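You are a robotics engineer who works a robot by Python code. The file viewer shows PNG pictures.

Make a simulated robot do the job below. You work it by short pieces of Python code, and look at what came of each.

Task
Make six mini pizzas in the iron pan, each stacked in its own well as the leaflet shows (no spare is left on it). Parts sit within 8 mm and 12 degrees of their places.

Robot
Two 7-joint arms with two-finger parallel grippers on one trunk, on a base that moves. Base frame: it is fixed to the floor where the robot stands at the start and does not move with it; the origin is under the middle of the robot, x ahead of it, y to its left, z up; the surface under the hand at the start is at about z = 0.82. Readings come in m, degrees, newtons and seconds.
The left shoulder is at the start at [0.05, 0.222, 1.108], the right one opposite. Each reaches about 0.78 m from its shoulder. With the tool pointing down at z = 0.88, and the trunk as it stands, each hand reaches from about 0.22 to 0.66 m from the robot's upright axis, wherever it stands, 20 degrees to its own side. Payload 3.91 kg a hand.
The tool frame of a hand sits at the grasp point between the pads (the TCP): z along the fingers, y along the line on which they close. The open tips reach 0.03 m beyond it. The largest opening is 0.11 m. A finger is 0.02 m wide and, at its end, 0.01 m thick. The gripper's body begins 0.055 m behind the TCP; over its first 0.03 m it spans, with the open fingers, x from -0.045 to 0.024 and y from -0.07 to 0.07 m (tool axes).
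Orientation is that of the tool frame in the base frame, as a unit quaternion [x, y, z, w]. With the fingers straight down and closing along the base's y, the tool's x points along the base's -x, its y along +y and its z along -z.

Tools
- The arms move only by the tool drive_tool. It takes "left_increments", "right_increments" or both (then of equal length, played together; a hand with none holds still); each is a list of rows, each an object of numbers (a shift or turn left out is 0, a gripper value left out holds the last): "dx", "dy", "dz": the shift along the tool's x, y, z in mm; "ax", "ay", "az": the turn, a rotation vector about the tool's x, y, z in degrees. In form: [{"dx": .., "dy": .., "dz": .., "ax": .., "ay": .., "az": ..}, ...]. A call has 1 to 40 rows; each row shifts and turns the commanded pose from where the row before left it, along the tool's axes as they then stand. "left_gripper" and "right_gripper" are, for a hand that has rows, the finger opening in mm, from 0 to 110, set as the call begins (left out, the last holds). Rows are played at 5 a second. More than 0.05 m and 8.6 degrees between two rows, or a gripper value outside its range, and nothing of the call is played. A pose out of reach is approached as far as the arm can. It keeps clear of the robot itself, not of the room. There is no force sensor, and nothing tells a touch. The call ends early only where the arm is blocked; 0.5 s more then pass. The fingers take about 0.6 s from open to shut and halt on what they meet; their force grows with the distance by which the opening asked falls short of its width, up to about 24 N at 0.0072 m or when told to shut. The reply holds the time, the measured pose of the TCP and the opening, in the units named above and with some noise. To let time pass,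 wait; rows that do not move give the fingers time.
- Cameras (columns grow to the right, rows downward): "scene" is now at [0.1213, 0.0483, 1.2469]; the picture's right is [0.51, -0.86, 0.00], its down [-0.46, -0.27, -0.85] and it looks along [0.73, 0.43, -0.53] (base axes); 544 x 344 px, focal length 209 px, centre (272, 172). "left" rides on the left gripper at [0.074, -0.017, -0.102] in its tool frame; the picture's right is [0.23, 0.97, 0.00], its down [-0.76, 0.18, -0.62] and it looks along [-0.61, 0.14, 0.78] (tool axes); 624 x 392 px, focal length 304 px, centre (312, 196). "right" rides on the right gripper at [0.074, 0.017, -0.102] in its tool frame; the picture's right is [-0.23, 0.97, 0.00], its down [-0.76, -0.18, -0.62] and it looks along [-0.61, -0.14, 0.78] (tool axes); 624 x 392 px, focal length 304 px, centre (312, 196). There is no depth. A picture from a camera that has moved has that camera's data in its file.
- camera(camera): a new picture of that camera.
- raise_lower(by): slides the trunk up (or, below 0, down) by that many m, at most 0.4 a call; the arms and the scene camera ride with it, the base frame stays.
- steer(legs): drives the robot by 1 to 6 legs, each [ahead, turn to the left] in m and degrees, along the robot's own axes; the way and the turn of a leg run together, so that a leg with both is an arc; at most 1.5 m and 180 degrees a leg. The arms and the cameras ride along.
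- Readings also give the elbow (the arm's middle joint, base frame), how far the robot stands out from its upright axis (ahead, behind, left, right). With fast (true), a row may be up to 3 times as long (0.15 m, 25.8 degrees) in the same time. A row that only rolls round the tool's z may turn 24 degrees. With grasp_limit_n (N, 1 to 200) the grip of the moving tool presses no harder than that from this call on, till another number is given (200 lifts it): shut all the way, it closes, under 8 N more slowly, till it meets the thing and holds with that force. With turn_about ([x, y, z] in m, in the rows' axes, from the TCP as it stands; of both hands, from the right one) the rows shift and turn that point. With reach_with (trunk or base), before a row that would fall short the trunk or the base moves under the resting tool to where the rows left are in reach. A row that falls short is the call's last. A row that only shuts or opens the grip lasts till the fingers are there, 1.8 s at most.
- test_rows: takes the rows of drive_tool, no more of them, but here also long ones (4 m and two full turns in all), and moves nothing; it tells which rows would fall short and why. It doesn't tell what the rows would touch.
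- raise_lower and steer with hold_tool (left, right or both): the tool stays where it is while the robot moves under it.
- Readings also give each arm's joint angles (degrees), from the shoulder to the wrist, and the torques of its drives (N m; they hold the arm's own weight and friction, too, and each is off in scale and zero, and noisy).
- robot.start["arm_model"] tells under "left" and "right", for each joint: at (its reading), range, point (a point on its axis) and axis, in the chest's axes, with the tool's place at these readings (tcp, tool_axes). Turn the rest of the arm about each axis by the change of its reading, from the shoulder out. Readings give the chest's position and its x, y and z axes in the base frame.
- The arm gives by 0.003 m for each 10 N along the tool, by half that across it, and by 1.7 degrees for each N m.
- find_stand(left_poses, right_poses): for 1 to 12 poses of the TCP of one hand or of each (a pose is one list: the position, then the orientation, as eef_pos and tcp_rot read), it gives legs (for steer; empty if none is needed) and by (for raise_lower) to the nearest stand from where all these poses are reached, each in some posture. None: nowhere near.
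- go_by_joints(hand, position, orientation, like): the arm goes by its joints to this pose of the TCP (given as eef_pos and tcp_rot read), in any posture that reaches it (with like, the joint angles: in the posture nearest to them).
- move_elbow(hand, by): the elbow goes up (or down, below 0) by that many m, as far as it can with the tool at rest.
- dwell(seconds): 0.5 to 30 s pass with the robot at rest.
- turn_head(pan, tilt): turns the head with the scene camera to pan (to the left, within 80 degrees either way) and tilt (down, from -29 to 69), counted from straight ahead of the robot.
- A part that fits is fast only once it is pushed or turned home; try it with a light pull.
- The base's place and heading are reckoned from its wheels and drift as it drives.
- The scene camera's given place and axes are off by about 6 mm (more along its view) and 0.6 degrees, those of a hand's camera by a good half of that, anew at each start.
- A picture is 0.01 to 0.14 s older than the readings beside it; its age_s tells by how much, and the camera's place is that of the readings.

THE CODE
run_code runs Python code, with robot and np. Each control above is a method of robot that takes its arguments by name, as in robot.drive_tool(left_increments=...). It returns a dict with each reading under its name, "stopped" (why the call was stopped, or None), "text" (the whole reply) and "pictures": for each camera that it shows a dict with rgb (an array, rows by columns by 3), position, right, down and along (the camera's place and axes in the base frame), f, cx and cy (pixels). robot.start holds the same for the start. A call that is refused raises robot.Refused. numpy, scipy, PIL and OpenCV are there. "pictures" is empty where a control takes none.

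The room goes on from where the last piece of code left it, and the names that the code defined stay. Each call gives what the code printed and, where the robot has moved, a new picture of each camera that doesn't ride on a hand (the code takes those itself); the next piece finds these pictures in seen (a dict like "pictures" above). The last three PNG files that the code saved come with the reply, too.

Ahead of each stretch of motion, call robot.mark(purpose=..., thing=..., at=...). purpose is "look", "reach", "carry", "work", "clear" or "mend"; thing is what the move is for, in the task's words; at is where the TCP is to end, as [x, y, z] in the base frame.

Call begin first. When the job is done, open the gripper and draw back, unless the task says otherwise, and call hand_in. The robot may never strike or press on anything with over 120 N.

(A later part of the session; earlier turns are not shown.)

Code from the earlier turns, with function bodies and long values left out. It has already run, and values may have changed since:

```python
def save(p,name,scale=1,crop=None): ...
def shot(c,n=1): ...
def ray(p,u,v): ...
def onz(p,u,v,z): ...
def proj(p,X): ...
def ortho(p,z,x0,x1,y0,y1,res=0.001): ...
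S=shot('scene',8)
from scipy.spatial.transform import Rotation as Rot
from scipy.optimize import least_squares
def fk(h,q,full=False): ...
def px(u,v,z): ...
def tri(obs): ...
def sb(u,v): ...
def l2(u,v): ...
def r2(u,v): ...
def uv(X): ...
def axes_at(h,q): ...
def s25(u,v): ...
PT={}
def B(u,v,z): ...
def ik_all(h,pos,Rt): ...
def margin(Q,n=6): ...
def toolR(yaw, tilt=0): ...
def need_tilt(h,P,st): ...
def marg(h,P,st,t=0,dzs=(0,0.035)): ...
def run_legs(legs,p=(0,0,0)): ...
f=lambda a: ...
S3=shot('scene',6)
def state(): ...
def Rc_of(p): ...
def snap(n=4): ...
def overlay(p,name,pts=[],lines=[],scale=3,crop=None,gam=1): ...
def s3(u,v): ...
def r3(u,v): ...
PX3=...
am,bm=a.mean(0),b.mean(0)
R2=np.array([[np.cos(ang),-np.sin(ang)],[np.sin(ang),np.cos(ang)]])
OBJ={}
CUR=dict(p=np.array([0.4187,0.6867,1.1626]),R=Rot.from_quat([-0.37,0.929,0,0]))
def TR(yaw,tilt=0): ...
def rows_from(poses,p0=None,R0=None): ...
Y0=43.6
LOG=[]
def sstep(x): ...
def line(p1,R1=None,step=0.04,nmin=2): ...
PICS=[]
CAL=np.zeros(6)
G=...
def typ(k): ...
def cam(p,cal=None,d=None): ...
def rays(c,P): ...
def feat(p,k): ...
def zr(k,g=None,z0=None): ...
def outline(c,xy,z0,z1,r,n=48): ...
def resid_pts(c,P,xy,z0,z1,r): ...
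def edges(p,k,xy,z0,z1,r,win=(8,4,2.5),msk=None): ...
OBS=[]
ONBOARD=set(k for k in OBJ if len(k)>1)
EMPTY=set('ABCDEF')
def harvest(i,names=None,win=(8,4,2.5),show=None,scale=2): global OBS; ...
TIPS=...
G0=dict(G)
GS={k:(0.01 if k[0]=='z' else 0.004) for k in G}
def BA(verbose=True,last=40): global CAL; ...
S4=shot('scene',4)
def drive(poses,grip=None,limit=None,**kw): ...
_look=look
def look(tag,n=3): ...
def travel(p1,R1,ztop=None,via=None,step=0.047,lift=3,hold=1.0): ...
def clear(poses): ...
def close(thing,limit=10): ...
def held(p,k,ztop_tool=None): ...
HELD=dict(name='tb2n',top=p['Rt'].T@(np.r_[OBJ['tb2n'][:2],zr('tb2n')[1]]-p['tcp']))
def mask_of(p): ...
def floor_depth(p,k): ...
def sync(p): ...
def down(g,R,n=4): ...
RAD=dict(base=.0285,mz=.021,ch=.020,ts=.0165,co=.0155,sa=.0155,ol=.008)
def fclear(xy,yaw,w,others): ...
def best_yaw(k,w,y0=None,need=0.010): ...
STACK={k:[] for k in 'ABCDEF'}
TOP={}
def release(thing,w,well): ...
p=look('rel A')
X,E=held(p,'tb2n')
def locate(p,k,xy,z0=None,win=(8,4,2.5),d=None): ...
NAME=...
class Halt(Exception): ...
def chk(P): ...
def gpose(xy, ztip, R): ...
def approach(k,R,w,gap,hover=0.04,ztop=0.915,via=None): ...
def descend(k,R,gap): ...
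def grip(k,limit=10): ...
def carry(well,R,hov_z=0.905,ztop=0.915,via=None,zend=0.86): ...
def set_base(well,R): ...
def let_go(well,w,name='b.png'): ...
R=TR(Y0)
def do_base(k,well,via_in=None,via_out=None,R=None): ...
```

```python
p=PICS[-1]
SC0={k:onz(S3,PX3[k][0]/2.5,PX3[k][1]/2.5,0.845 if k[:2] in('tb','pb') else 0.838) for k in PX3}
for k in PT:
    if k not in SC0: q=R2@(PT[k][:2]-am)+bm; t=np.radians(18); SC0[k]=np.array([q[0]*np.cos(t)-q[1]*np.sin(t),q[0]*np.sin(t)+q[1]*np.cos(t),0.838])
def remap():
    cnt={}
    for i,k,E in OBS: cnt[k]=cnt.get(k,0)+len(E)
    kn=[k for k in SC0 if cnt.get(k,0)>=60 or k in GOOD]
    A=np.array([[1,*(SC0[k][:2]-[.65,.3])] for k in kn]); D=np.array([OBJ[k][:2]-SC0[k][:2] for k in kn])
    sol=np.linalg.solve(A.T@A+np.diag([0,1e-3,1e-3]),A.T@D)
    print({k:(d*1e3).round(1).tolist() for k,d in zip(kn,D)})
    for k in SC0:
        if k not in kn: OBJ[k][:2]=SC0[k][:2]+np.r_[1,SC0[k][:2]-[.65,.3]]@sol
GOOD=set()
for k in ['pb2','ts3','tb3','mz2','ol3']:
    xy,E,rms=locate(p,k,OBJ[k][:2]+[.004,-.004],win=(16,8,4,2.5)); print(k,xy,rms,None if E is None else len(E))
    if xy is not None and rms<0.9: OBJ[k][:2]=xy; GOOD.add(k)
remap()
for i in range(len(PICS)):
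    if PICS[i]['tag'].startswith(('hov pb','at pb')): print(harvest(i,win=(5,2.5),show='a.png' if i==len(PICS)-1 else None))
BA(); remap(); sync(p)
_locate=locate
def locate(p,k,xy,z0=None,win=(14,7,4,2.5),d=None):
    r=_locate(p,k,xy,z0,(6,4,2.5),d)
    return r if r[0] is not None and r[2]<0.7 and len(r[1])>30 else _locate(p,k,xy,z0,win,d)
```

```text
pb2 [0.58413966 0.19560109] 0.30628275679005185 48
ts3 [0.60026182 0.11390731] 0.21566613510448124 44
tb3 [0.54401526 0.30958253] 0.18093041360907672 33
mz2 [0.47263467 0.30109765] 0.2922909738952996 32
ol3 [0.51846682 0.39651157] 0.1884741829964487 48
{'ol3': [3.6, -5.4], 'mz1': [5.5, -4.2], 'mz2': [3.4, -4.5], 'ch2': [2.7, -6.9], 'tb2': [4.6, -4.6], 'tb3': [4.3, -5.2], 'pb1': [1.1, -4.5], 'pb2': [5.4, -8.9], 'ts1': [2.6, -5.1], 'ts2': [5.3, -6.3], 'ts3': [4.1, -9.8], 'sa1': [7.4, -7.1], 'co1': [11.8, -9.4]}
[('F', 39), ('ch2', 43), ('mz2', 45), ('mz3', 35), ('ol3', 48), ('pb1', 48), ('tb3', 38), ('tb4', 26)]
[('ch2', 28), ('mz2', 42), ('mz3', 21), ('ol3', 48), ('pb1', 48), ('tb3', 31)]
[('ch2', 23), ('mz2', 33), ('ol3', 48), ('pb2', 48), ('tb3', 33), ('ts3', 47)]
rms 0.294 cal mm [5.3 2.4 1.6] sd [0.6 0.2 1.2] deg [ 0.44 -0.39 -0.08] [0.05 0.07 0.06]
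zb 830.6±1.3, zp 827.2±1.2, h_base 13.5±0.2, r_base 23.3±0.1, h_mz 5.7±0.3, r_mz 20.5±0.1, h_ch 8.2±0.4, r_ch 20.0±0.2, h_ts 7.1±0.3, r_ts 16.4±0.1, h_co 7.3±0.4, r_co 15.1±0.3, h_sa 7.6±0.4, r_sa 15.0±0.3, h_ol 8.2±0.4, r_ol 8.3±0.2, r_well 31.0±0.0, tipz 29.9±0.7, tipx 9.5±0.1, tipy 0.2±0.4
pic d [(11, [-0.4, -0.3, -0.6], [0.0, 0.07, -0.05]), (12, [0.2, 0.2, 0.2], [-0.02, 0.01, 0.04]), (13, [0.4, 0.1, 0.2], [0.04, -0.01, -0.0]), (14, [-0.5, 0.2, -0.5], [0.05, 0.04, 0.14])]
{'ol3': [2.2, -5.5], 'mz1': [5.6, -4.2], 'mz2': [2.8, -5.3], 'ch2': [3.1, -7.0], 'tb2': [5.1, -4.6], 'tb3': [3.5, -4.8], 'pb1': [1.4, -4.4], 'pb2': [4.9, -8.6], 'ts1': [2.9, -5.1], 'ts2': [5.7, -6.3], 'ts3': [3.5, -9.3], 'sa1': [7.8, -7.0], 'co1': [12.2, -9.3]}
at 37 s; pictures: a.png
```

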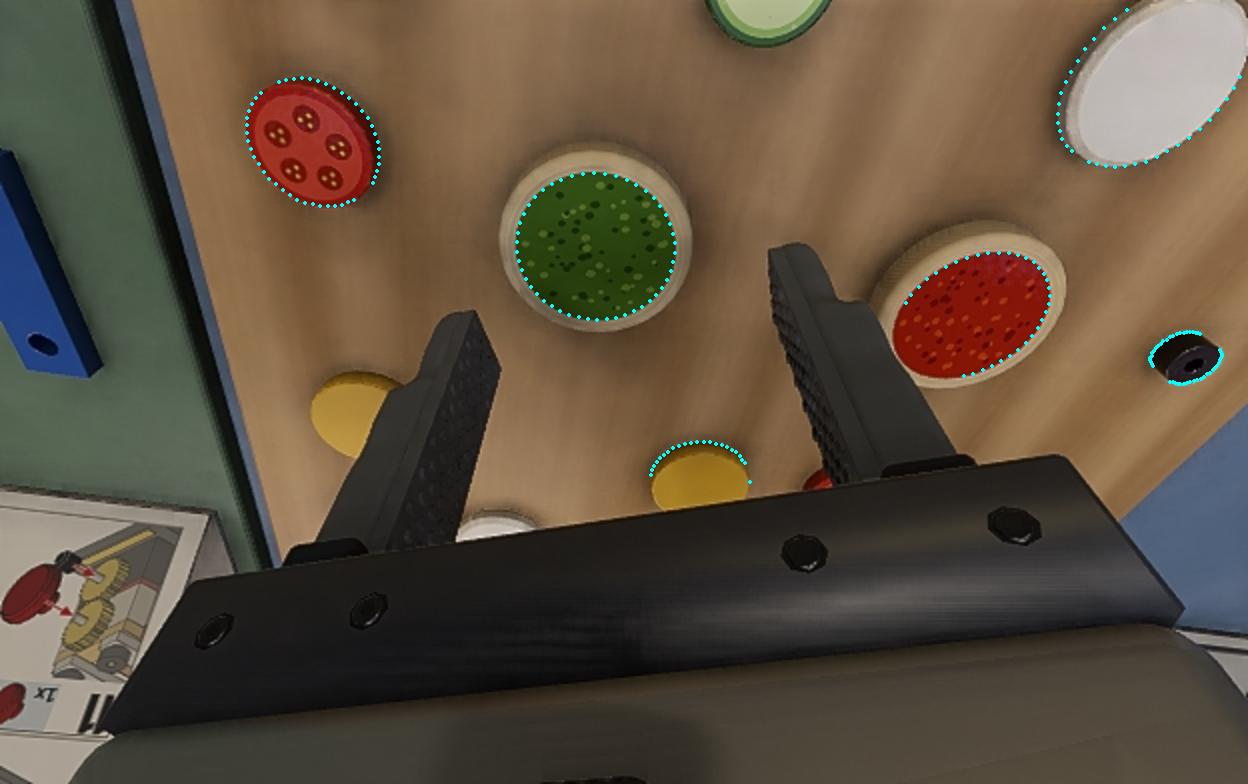

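```python
R=TR(Y0); k='pb2'
robot.mark(purpose='reach',thing='pesto base',at=gpose(OBJ[k],G['zb']+0.0055,R).round(4).tolist())
descend(k,R,0.0055); save(PICS[-1],'a.png',1.5); grip(k)
carry('B',R); set_base('B',R); let_go('B',72)
```

```text
t=38.4 n=4 stop=None p=[0.5829 0.1969 0.8655] err_mm=[-0.7  1.  -0.6] ang=[0.06 0.15 0.06] w=72.1 q=[51.8, 97.2, -95.3, 119.0, 70.1, -50.7, 28.7] elbow_z=1.2422 chest_z=1.2336
   dev from integrator [ 4.2 -0.2  0.7]
   cam-tcp minus reading [ 1.  -0.5  1.4]
    top in tool mm [-0.1 -0.7 21.3] tip centre over board mm 4.8
t=39.6 n=1 stop=None p=[0.5823 0.1968 0.8652] err_mm=[-0.6  0.6  0.2] ang=[0. 0. 0.] w=57.3 q=[51.8, 97.1, -95.3, 118.9, 70.1, -50.7, 28.6] elbow_z=1.2422 chest_z=1.2336
   dev from integrator [ 3.6 -0.3  0.4]
t=42.9 n=15 stop=None p=[0.4817 0.6796 0.905 ] err_mm=[-1.   0.1  0. ] ang=[ 0.09 -0.21 -0.34] w=57.3 q=[70.1, 8.4, -86.3, 67.2, 71.3, -83.0, 58.7] elbow_z=1.1351 chest_z=1.2359
   dev from integrator [ 2.6 -0.2  0.4]
   cam-tcp minus reading [0.4 1.3 1.1]
    held top [ 0.6 -0.1 20.1]
t=44.0 n=4 stop=None p=[0.4824 0.6806 0.8609] err_mm=[-0.7  0.5  1.8] ang=[-0.26  0.02  0.02] w=57.3 q=[66.6, 6.2, -88.7, 60.5, 70.2, -77.6, 56.1] elbow_z=1.1204 chest_z=1.2367
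   dev from integrator [1.5 0.2 1.2]
   cam-tcp minus reading [-1.  -1.3  1.1]
    base top minus well [ 0.3  0.5 12.6]
t=44.6 n=1 stop=None p=[0.4828 0.6814 0.86  ] err_mm=[ 0.4  0.8 -0.9] ang=[ 0.19 -0.17  0.04] w=71.7 q=[66.6, 6.1, -88.8, 60.6, 70.1, -77.6, 56.2] elbow_z=1.118 chest_z=1.2367
   dev from integrator [1.9 1.  0.3]
   cam-tcp minus reading [ 0.6 -0.5 -0.2]
    settled top minus well [-0.1  0.7  9.5]
at 45 s; pictures: scene, a.png, b.png
```

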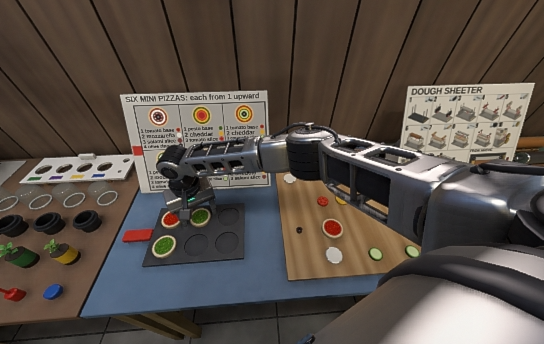

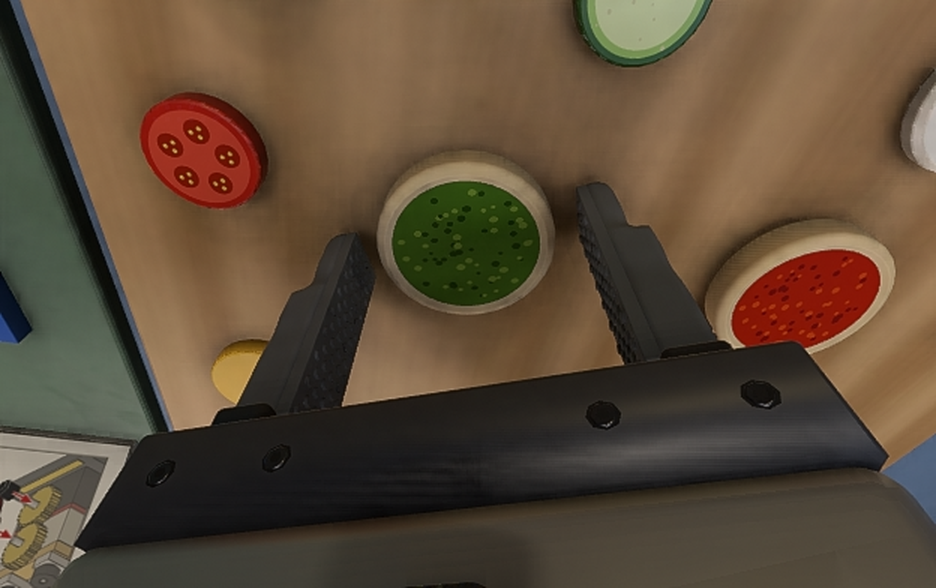

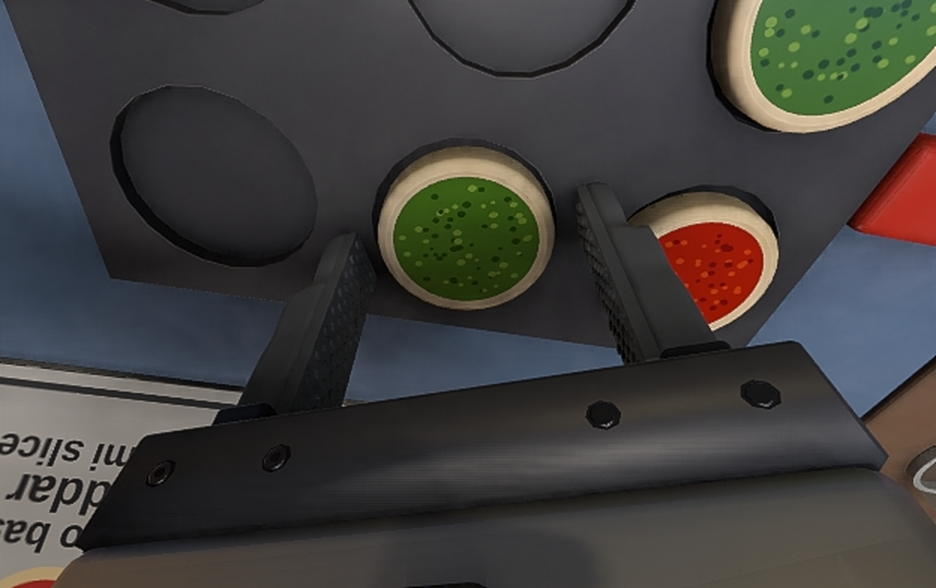

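```python
import inspect
_zr=zr
def zr(k,g=None,z0=None):
    g=G if g is None else g
    if '@' in k and z0 is None and typ(k)=='base': return g['zp']+g['dtop'],g['zp']+g['dtop'],g['r_base']
    return _zr(k,g,z0)
G['dtop']=0.010; G0['dtop']=0.010; GS['dtop']=0.002
LAND=set()
def BA(verbose=True,last=40):
    global CAL
    use=[o for o in OBS if o[0]>=len(PICS)-last or o[0]<5]
    names=sorted(set(o[1] for o in use)); pics=sorted(set(o[0] for o in use)); gk=list(G)
    n0=6+len(gk); n1=n0+2*len(names); ni={k:n0+2*j for j,k in enumerate(names)}; pi={i:n1+6*j for j,i in enumerate(pics)}
    x0=np.r_[CAL,[G[k] for k in gk],np.concatenate([OBJ[k][:2] for k in names]),np.concatenate([PICS[i].get('d',np.zeros(6)) for i in pics])]
    ident=dict(Rt=np.eye(3),tcp=np.zeros(3),f=304.3,cx=312.,cy=196.)
    def f(x):
        cal=x[:6]; g=dict(zip(gk,x[6:n0])); cs={i:cam(PICS[i],cal,x[pi[i]:pi[i]+6]) for i in pics}; out=[]
        for i,k,E in use:
            e=resid_pts(cs[i],E,x[ni[k]:ni[k]+2],*zr(k,g)); e=e/np.sqrt(1+np.abs(e)/0.7); out.append(e/(0.8 if typ(k) in('base','well') else 1.3))
        c=cam(ident,cal,np.zeros(6)); T=np.array(TIPS)
        out.append(((proj(c,np.c_[T[:,2]*g['tipx'],T[:,1]*(T[:,0]/2+g['tipy']),np.full(len(T),g['tipz'])])-T[:,3:])/0.5).ravel())
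        out.append(cal/np.r_[[0.003]*3,[np.radians(0.35)]*3]); out.append(np.array([(g[k]-G0[k])/GS[k] for k in gk]))
        out.append(x[n1:]/np.tile(np.r_[[0.0007]*3,[np.radians(0.12)]*3],len(pics)))
        return np.concatenate(out)
    m=len(f(x0)); Sp=np.zeros((m,len(x0)),np.int8); r0=0
    for i,k,E in use:
        sl=slice(r0,r0+len(E)); r0+=len(E); Sp[sl,:6]=1; Sp[sl,ni[k]:ni[k]+2]=1; Sp[sl,pi[i]:pi[i]+6]=1
        for kk in ('zb','zp','dtop','h_'+typ(k),'r_'+typ(k)):
            if kk in gk: Sp[sl,6+gk.index(kk)]=1
    nt=2*len(TIPS); Sp[r0:r0+nt,:n0]=1; r0+=nt
    for j in range(n0): Sp[r0+j,j]=1
    r0+=n0
    for j in range(len(x0)-n1): Sp[r0+j,n1+j]=1
    from scipy.optimize._numdiff import approx_derivative, group_columns
    from scipy.sparse import csr_matrix
    Sp=csr_matrix(Sp); grp=group_columns(Sp); x=x0.copy()
    for it in range(8):
        r=f(x); J=approx_derivative(f,x,method='2-point',abs_step=1e-7,f0=r,sparsity=(Sp,grp)); Hh=(J.T@J).toarray()
        dx=-np.linalg.solve(Hh+1e-3*np.eye(len(x)),J.T@r); x+=dx
        if np.abs(dx).max()<5e-5: break
    sd=np.sqrt(np.diag(np.linalg.inv(Hh+1e-3*np.eye(len(x)))))
    CAL=x[:6]; G.update(dict(zip(gk,map(float,x[6:n0]))))
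    for k in names: OBJ[k][:2]=x[ni[k]:ni[k]+2]; OBJ[k][2]=zr(k)[1]
    for i in pics: PICS[i]['d']=x[pi[i]:pi[i]+6]
    if verbose:
        print('rms',np.sqrt(np.mean(r**2)).round(3),'cal mm',(CAL[:3]*1e3).round(1),'sd',(sd[:3]*1e3).round(1),'deg',np.degrees(CAL[3:]).round(2),np.degrees(sd[3:6]).round(2))
        print(', '.join(f'{k} {G[k]*1e3:.1f}±{sd[6+j]*1e3:.1f}' for j,k in enumerate(gk)))
    return r
def add_land(well):
    k=STACK[well][0][:2]+'@'+well; OBJ[k]=TOP[well].copy(); ONBOARD.add(k); return k
for w_ in 'ADB': add_land(w_)
PICS[-1]['names']=sorted(ONBOARD|EMPTY); print(harvest(len(PICS)-1)); BA()
do_base('tb3','E'); add_land('E')
```

```text
[('C', 47), ('pb@B', 48), ('pb@D', 22)]
rms 0.291 cal mm [5.5 2.4 1.6] sd [0.6 0.2 1.2] deg [ 0.42 -0.45 -0.06] [0.05 0.07 0.06]
zb 830.2±1.3, zp 827.2±1.2, h_base 13.5±0.2, r_base 23.3±0.1, h_mz 5.7±0.3, r_mz 20.5±0.1, h_ch 8.2±0.4, r_ch 20.1±0.2, h_ts 7.0±0.3, r_ts 16.4±0.1, h_co 7.2±0.3, r_co 15.3±0.3, h_sa 7.6±0.4, r_sa 15.0±0.3, h_ol 8.2±0.4, r_ol 8.3±0.2, r_well 31.0±0.0, tipz 29.9±0.7, tipx 9.5±0.1, tipy 0.2±0.4, dtop 9.6±0.6
t=47.7 n=13 stop=None p=[0.544  0.3083 0.9078] err_mm=[ 0.7 -1.5  2.1] ang=[ 0.02  0.26 -0.09] w=71.9 q=[59.5, 83.3, -90.0, 128.8, 67.4, -69.4, 49.5] elbow_z=1.2058 chest_z=1.2347
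   dev from integrator [ 2.7 -0.5  2.4]
   cam-tcp minus reading [0.8 0.  1.1]
    tb3 [0.5433 0.31   0.8435] zb 0.8299
t=48.8 n=4 stop=None p=[0.5433 0.3106 0.8667] err_mm=[-0.   0.6  1.3] ang=[-0.02  0.36  0.17] w=71.9 q=[54.9, 78.8, -92.4, 123.5, 62.2, -64.3, 51.2] elbow_z=1.1908 chest_z=1.2347
   dev from integrator [ 1.7 -1.   3.2]
   cam-tcp minus reading [1.2 0.6 1.4]
    top in tool mm [ 0.5  0.3 21.4] tip centre over board mm 5.0
t=50.0 n=1 stop=None p=[0.5429 0.3108 0.8666] err_mm=[-0.8  0.7  1.6] ang=[0. 0. 0.] w=56.6 q=[54.9, 78.7, -92.4, 123.5, 62.1, -64.3, 51.2] elbow_z=1.1908 chest_z=1.2347
   dev from integrator [ 1.3 -0.8  3.1]
t=52.8 n=12 stop=None p=[0.4071 0.6535 0.9058] err_mm=[-0.3  0.9  0.8] ang=[ 0.13 -0.32  0.27] w=56.6 q=[68.2, 9.3, -88.5, 83.2, 68.5, -85.5, 74.5] elbow_z=1.1274 chest_z=1.2345
   dev from integrator [1.  0.1 3.9]
   cam-tcp minus reading [-0.8 -0.1  1.6]
    held top [ 0.7 -0.  20.6]
t=53.9 n=4 stop=None p=[0.4075 0.6516 0.8604] err_mm=[-0.  -1.2  0.6] ang=[-0.19  0.17 -0.45] w=56.6 q=[63.9, 8.2, -90.4, 78.5, 65.5, -80.9, 71.7] elbow_z=1.1048 chest_z=1.2345
   dev from integrator [ 1.8 -1.1  3.4]
   cam-tcp minus reading [ 0.4  0.6 -0.3]
    base top minus well [-0.3 -0.4 12.7]
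t=54.5 n=1 stop=None p=[0.4078 0.6523 0.8618] err_mm=[0.3 0.7 1.4] ang=[0. 0. 0.] w=72.0 q=[64.0, 8.2, -90.4, 78.4, 65.6, -80.9, 71.5] elbow_z=1.1048 chest_z=1.2345
   dev from integrator [ 2.1 -0.4  4.8]
   cam-tcp minus reading [-0.9  0.2  2. ]
    settled top minus well [-0.3 -0.4  9.1]
at 55 s; pictures: scene, a.png, b.png
```

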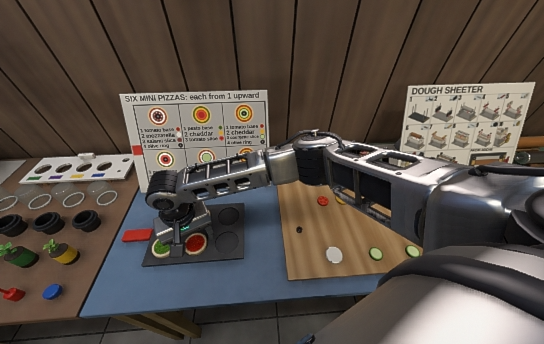

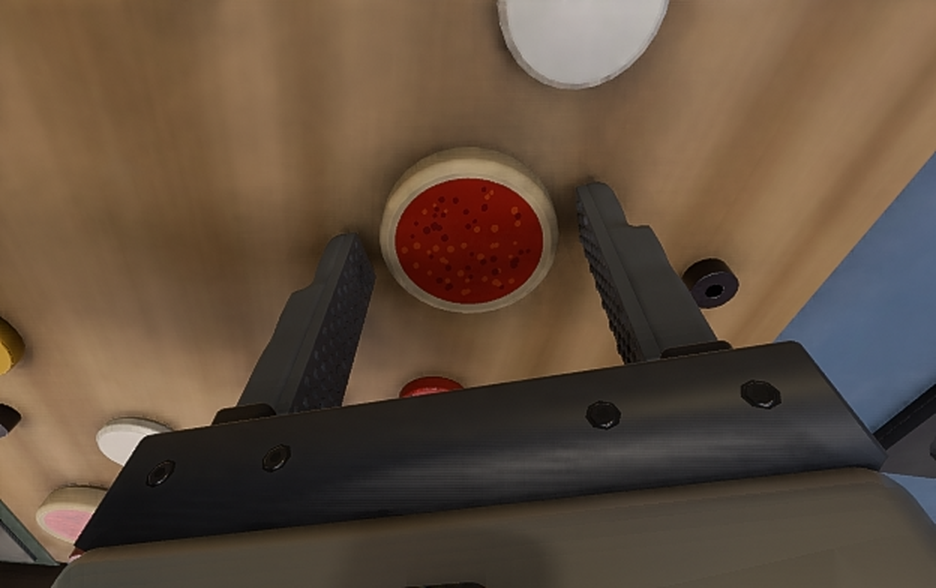

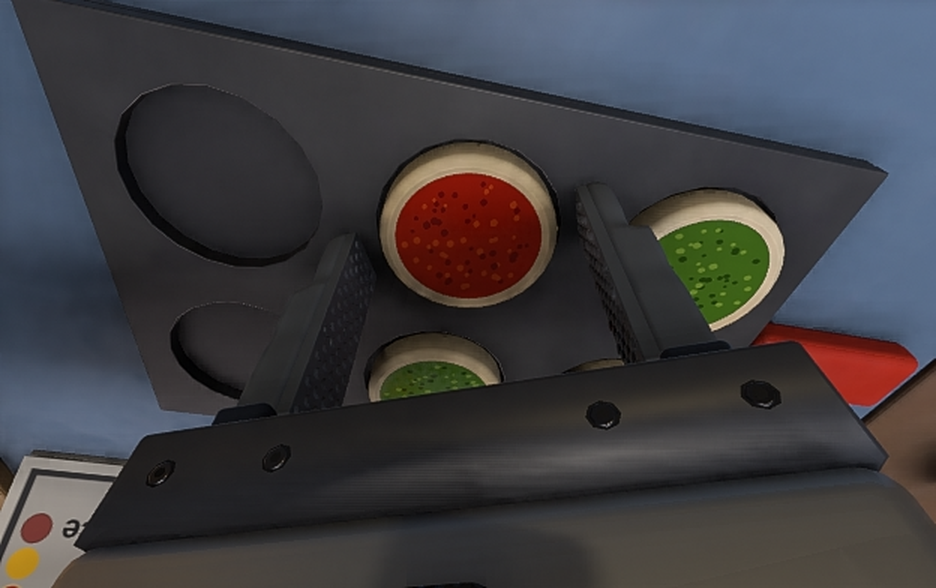

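```python
def set_base(well,R):
    off=R.apply(HELD['top']); W=OBJ[well]
    z=max(G['zp']+0.0100-off[2],G['zp']+0.0308); g=np.array([W[0]-off[0],W[1]-off[1],z])
    drive(down(g,R)); p=look('in '+well); p['held']=(HELD['top'],0.0285,0.015); harvest(len(PICS)-1); BA(False,last=30)
    X,E=held(p,HELD['name']); e=X+p.get('d',np.zeros(6))[:3]-OBJ[well]; print('    base top minus well',(e*1e3).round(1))
    if np.linalg.norm(e[:2])>0.0025 or e[2]>0.0155: save(p,'a.png',2); raise Halt('base off the well')
def drive(poses,grip=None,limit=None,**kw):
    rows=rows_from(poses); args=dict(right_increments=rows,**kw)
    if grip is not None: args['right_gripper']=float(grip)
    if limit is not None: args['grasp_limit_n']=limit
    r=robot.drive_tool(**args)
    p=np.array(r['right_eef_pos']); R=Rot.from_quat(r['right_tcp_rot'])
    CUR.update(p=p,R=R,w=r['right_gripper_width'],q=r['right_joint angles'],r=r); LOG.append(r['text'])
    print(f"t={r['time_s']} n={len(rows)} p={p} err={((p-poses[-1][0])*1000).round(1)} w={r['right_gripper_width']*1000:.1f} q={[round(x) for x in r['right_joint angles']]}")
    if r['stopped'] or np.linalg.norm(p-poses[-1][0])>0.007: raise Halt(r['text'])
    return r
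look=_look
def do_base(k,well,via_in=None,via_out=None,R=None):
    R=TR(Y0) if R is None else R
    approach(k,R,72,0.0065,via=via_in); descend(k,R,0.0065); save(PICS[-1],'a.png',1.5); grip(k)
    carry(well,R,via=via_out); set_base(well,R); let_go(well,72); add_land(well); remap()
do_base('tb1','C',via_out=B(0.72,0.22,0))
```

```text
t=57.9 n=14 p=[0.7421 0.3861 0.904 ] err=[-2.7 -2.5 -2.3] w=72.0 q=[68, 58, -84, 75, 82, -75, 17]
    tb1 [0.7449 0.3884 0.8434] zb 0.83
t=59.0 n=4 p=[0.7448 0.3893 0.8686] err=[-0.1  0.9  2.1] w=72.0 q=[65, 55, -84, 70, 81, -71, 15]
    top in tool mm [ 2.   0.6 24.8] tip centre over board mm 8.3
t=60.2 n=1 p=[0.7448 0.3892 0.8686] err=[-1.8 -0.1  0.4] w=56.3 q=[65, 55, -84, 70, 81, -71, 15]
t=62.9 n=11 p=[0.5143 0.6065 0.904 ] err=[ 3.   0.8 -1. ] w=56.0 q=[69, 24, -87, 85, 72, -83, 62]
    held top [ 2.2 -0.1 23.7]
t=64.0 n=4 p=[0.5105 0.6057 0.8619] err=[-0.9 -0.3  0.9] w=56.0 q=[65, 22, -89, 81, 68, -79, 60]
    base top minus well [-0.5 -0.2 10.7]
t=64.6 n=1 p=[0.5106 0.6056 0.8619] err=[ 0.1 -0.1  0. ] w=72.1 q=[65, 23, -89, 81, 68, -79, 60]
    settled top minus well [-0.8 -0.8  9.1]
{'ol2': [5.3, -2.9], 'ol3': [1.9, -5.5], 'mz1': [5.5, -4.2], 'mz2': [2.6, -5.1], 'mz3': [9.8, -9.5], 'ch1': [7.4, -5.2], 'ch2': [2.8, -7.1], 'tb1': [6.1, -5.1], 'tb2': [5.0, -4.6], 'tb3': [3.3, -4.7], 'pb1': [1.3, -4.2], 'pb2': [4.6, -8.8], 'ts1': [2.8, -5.3], 'ts2': [5.6, -6.5], 'ts3': [2.9, -9.5], 'sa1': [7.6, -7.2], 'co1': [11.4, -9.4]}
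at 65 s; pictures: scene, a.png, b.png
```

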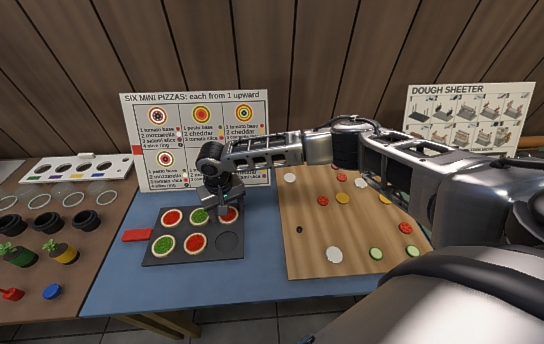

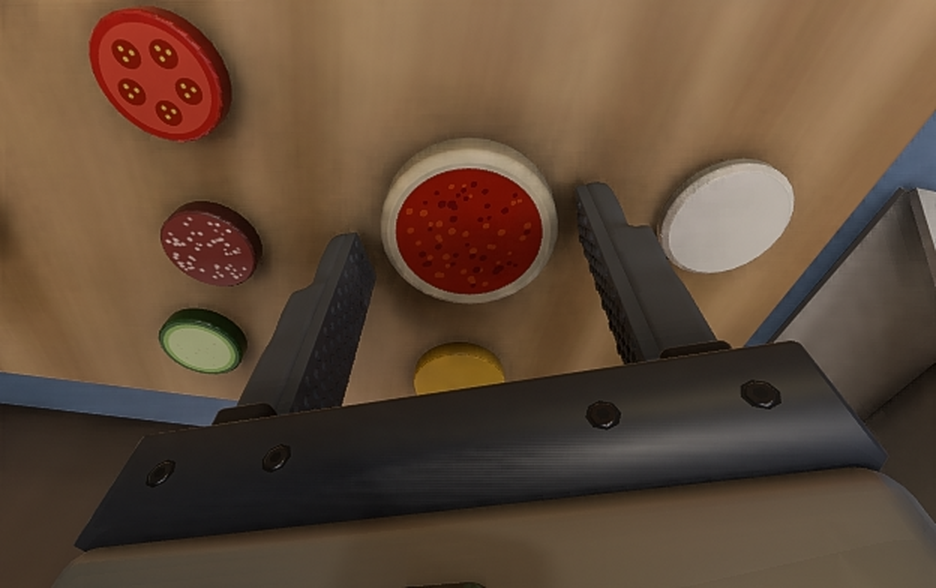

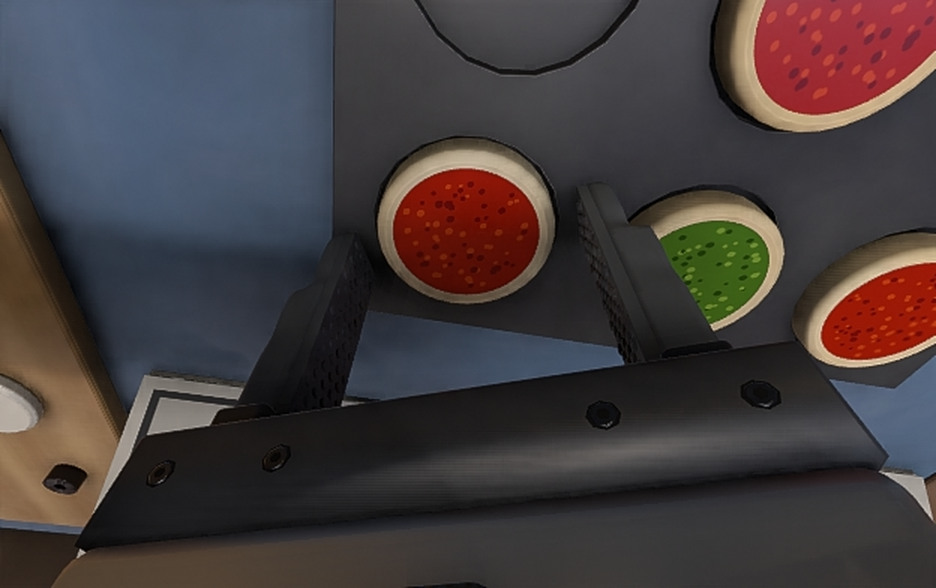

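```python
assert STACK['C']==['tb1'] and CUR['w']>0.07
do_base('tb4','F'); BA()
```

```text
t=68.1 n=15 p=[0.8287 0.215  0.9052] err=[-2.  -1.3 -1.4] w=72.1 q=[65, 68, -82, 52, 92, -73, -17]
    tb4 [0.8308 0.2162 0.8436] zb 0.8303
t=69.2 n=4 p=[0.8317 0.2155 0.8665] err=[ 0.9 -0.7 -0.3] w=72.1 q=[61, 63, -81, 45, 93, -68, -20]
    top in tool mm [ 1.1  1.1 22.5] tip centre over board mm 5.8
t=70.4 n=1 p=[0.8317 0.2155 0.8667] err=[-0.5 -0.9  0.7] w=56.9 q=[61, 63, -81, 45, 93, -68, -20]
t=74.0 n=16 p=[0.4353 0.5804 0.9056] err=[0.2 2.4 0.6] w=56.9 q=[66, 24, -88, 101, 67, -87, 77]
    held top [ 1.5 -0.1 21.6]
t=75.1 n=4 p=[0.4359 0.5775 0.8607] err=[ 0.6 -0.8  1.7] w=56.9 q=[62, 24, -91, 96, 63, -81, 75]
    base top minus well [-0.1 -1.1 10.9]
t=75.7 n=1 p=[0.4357 0.5772 0.8607] err=[-0.2 -0.3  0. ] w=72.1 q=[62, 24, -91, 96, 63, -81, 75]
    settled top minus well [-0.1 -1.3  9. ]
{'ol2': [4.9, -3.1], 'ol3': [1.8, -5.6], 'mz1': [5.4, -4.3], 'mz2': [2.6, -5.0], 'mz3': [9.4, -9.2], 'ch1': [6.9, -5.1], 'ch2': [2.6, -7.0], 'tb1': [5.8, -5.1], 'tb2': [4.9, -4.6], 'tb3': [3.3, -4.7], 'pb1': [1.3, -4.2], 'pb2': [4.4, -8.6], 'ts1': [2.7, -5.2], 'ts2': [5.3, -6.3], 'ts3': [2.7, -9.3], 'sa1': [7.1, -7.1], 'tb4': [8.7, -9.4], 'co1': [10.8, -9.2]}
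rms 0.3 cal mm [5.4 2.3 1.5] sd [0.6 0.2 1.2] deg [ 0.36 -0.41 -0.01] [0.04 0.05 0.04]
zb 830.3±1.2, zp 827.4±1.2, h_base 13.3±0.2, r_base 23.3±0.0, h_mz 5.6±0.2, r_mz 20.5±0.1, h_ch 8.0±0.3, r_ch 20.1±0.2, h_ts 6.7±0.2, r_ts 16.5±0.1, h_co 7.2±0.3, r_co 15.2±0.2, h_sa 7.3±0.2, r_sa 15.2±0.1, h_ol 8.8±0.2, r_ol 8.0±0.1, r_well 31.0±0.0, tipz 29.9±0.7, tipx 9.5±0.1, tipy 0.2±0.4, dtop 8.9±0.3
at 76 s; pictures: scene, a.png, b.png
```

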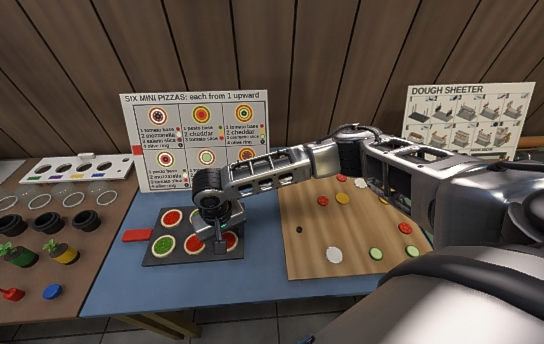

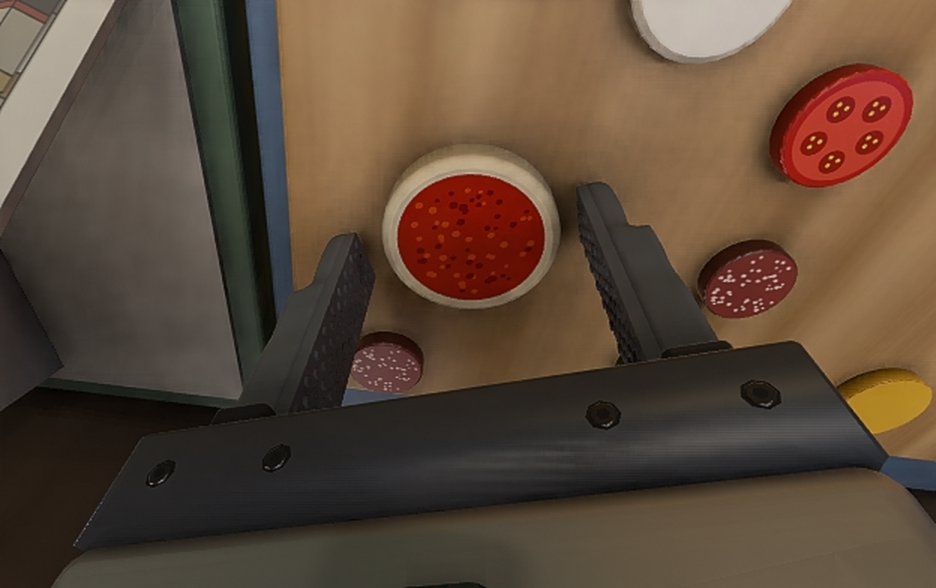

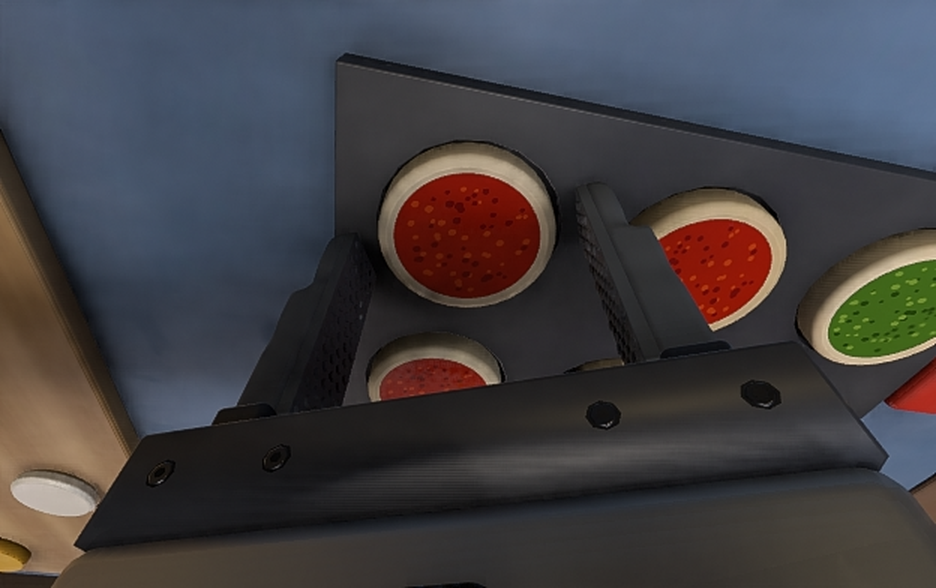

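```python
pa=[p for p in PICS if p['tag']=='at tb4'][0]; c=cam(pa)
for q in [(175,0),(240,398),(45,380),(400,402)]: print('tb4 pic',q,uv(onz(c,q[0]/1.5,q[1]/1.5,0.819)).round(3))
pb=[p for p in PICS if p['tag']=='hov pb2'][0]; c2=cam(pb); print('R leaflet corner',uv(onz(c2,214/2,512/2,0.819)).round(3))
pc=[p for p in PICS if p['tag']=='at tb1'][0]; c3=cam(pc)
for q in [(905,187),(780,340),(936,190)]: print('tb1 pic',q,uv(onz(c3,q[0]/1.5,q[1]/1.5,0.819)).round(3))
c4=cam(PICS[2]); print('leaf corner',uv(onz(c4,717/2,412/2,0.819)).round(3),'back edge',uv(onz(c4,0,567/2,0.819)).round(3),uv(onz(c4,230/2,587/2,0.819)).round(3))
for k in sorted(ONBOARD): print(k,uv(OBJ[k]).round(4))
S5=shot('scene',4); save(S5,'s.png',2.5); save([p for p in PICS if p['tag']=='hov tb4'][0],'a.png',1.5); save([p for p in PICS if p['tag']=='hov tb1'][0],'b.png',1.5)
```

```text
tb4 pic (175, 0) [ 0.806 -0.175  0.819]
tb4 pic (240, 398) [ 0.984 -0.181  0.819]
tb4 pic (45, 380) [ 0.987 -0.275  0.819]
tb4 pic (400, 402) [ 0.972 -0.1    0.819]
R leaflet corner [ 0.794 -0.177  0.819]
tb1 pic (905, 187) [0.799 0.259 0.819]
tb1 pic (780, 340) [0.876 0.261 0.819]
tb1 pic (936, 190) [0.798 0.27  0.819]
leaf corner [0.799 0.259 0.819] back edge [ 0.997 -0.129  0.819] [0.993 0.003 0.819]
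ch1 [0.9134 0.118  0.8383]
ch2 [0.7157 0.0421 0.8383]
ch3 [ 0.7037 -0.0925  0.8383]
co1 [0.9105 0.0078 0.8376]
co2 [0.5406 0.013  0.8376]
co3 [ 0.5391 -0.0836  0.838 ]
mz1 [0.8166 0.1924 0.8359]
mz2 [0.5466 0.1193 0.8359]
mz3 [ 0.7748 -0.0397  0.8359]
ol1 [0.9175 0.2186 0.8392]
ol2 [0.8811 0.2044 0.8392]
ol3 [0.6217 0.1937 0.8392]
ol4 [ 0.7617 -0.1038  0.8392]
pb@B [0.6879 0.4722 0.8362]
pb@D [0.6076 0.5516 0.8362]
sa1 [0.8585 0.0199 0.8376]
sa2 [ 0.9273 -0.1072  0.8376]
tb@A [0.689  0.5513 0.8362]
tb@C [0.686  0.391  0.8362]
tb@E [0.607  0.4714 0.8362]
tb@F [0.6062 0.3907 0.8364]
ts1 [0.7125 0.1045 0.837 ]
ts2 [0.8028 0.0157 0.837 ]
ts3 [ 0.6016 -0.0992  0.837 ]
at 76 s; pictures: s.png, a.png, b.png
```

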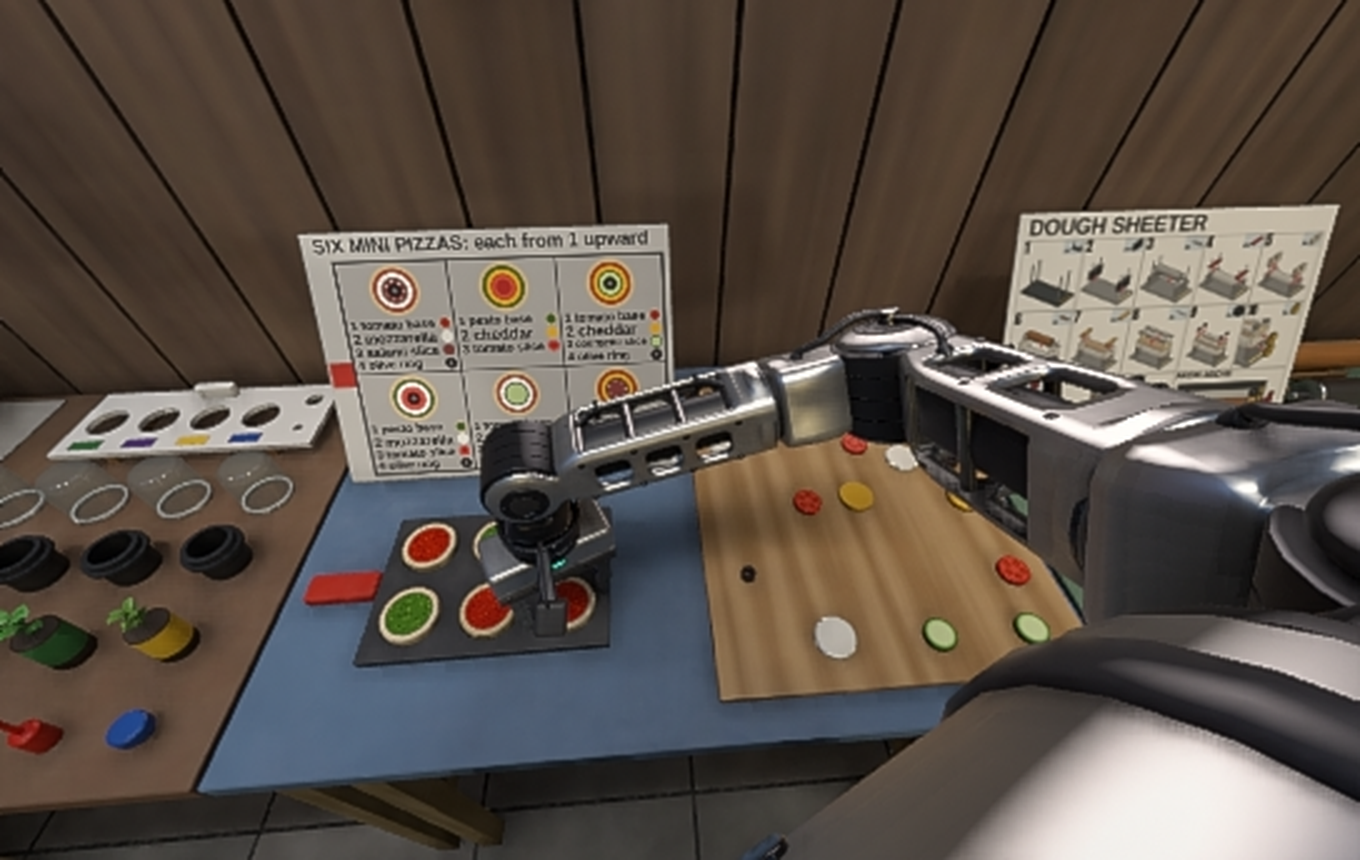

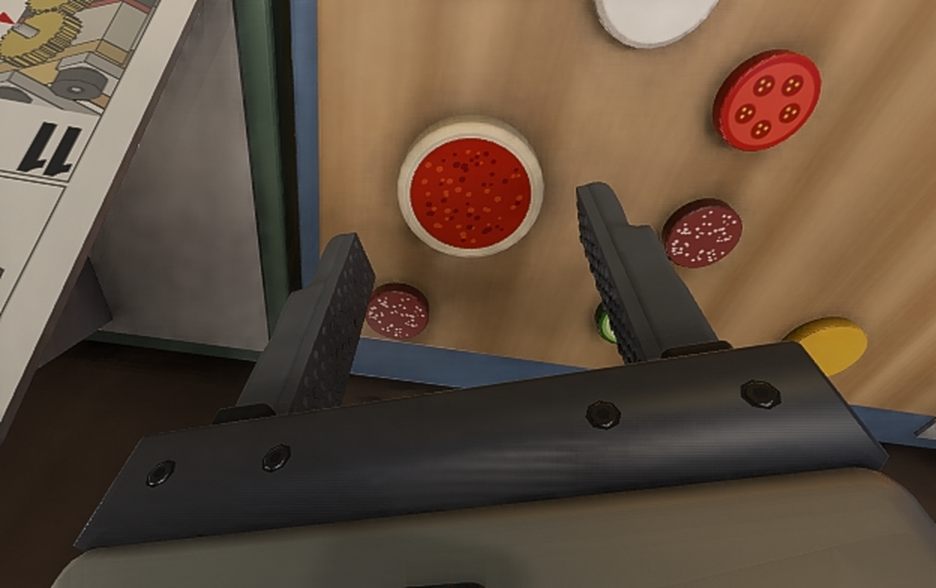

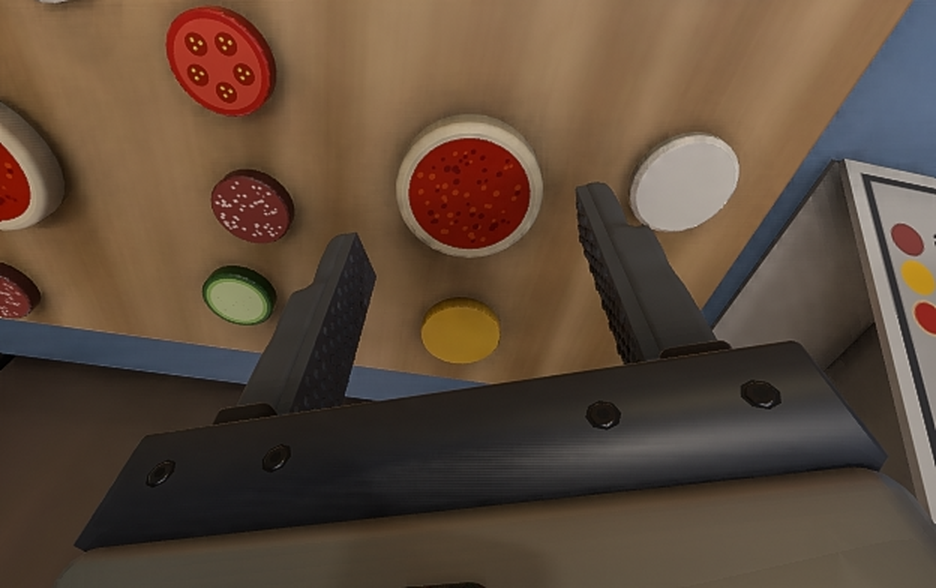

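```python
def vline(c,pts):
    d=np.mean([ray(c,*q)[:2]/np.linalg.norm(ray(c,*q)[:2]) for q in pts],0); return np.asarray(c['position'])[:2],d/np.linalg.norm(d)
def meet(ls):
    A=sum(np.eye(2)-np.outer(d,d) for o,d in ls); b=sum((np.eye(2)-np.outer(d,d))@o for o,d in ls); return np.linalg.solve(A,b)
l0=vline(cam(PICS[0]),[(57/2,396/2),(2/2,462/2)]); l0b=vline(cam(PICS[0]),[(170/2,555/2),(3/2,735/2)]); l1=vline(cam(PICS[1]),[(160/2,500/2),(2/2,663/2)]); l2_=vline(S5,[(717/2.5,360/2.5),(741/2.5,2/2.5)]); l3=vline(S5,[(858/2.5,300/2.5),(900/2.5,2/2.5)])
for nm,ls in dict(a=[l0b,l2_],b=[l0,l3],c=[l1,l3],d=[l0,l1]).items(): print(nm,uv(np.r_[meet(ls),0]).round(3))
ident=dict(Rt=np.eye(3),tcp=np.zeros(3),f=304.3,cx=312.,cy=196.); ci=cam(ident,d=np.zeros(6))
print('rail ends',onz(ci,193/2,580/2,-0.055).round(4),onz(ci,1066/2,456/2,-0.055).round(4))
# draw a box model on the start picture
def boxl(x0,x1,y0,y1,z0,z1):
    V=np.array([[x,y,z] for x in(x0,x1) for y in(y0,y1) for z in(z0,z1)])
    return [V[[i,j]] for i in range(8) for j in range(i) if bin(i^j).count('1')==1]
def model_lines():
    Ls=boxl(-.024,.024,-.058,.058,-.055,-.075)+boxl(-.045,.024,-.058,.058,-.075,-.105); a=np.linspace(0,6.29,24)
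    for z in(-.12,-.15): Ls.append(np.c_[.04*np.cos(a),.04*np.sin(a),0*a+z])
    return Ls
t=np.array(robot.start['right_eef_pos']); overlay(S,'a.png',lines=[proj(S,t+l@np.diag([-1,1,-1.])) for l in model_lines()],scale=6,crop=(320,30,470,230))
t=np.array(robot.start['left_eef_pos']); overlay(S,'b.png',lines=[proj(S,t+l@np.diag([-1,1,-1.])) for l in model_lines()],scale=6,crop=(0,0,190,160))
overlay(S4,'c.png',lines=[proj(S4,PICS[3]['tcp']+l@PICS[3]['Rt'].T) for l in model_lines()],scale=10,crop=(260,120,350,220))
```

```text
a [1.033 0.176 0.   ]
b [ 1.057 -0.028  0.   ]
c [ 1.057 -0.028  0.   ]
d [ 1.057 -0.028  0.   ]
rail ends [ 0.0237 -0.0528 -0.055 ] [ 0.0228  0.0543 -0.055 ]
at 76 s; pictures: a.png, b.png, c.png
```

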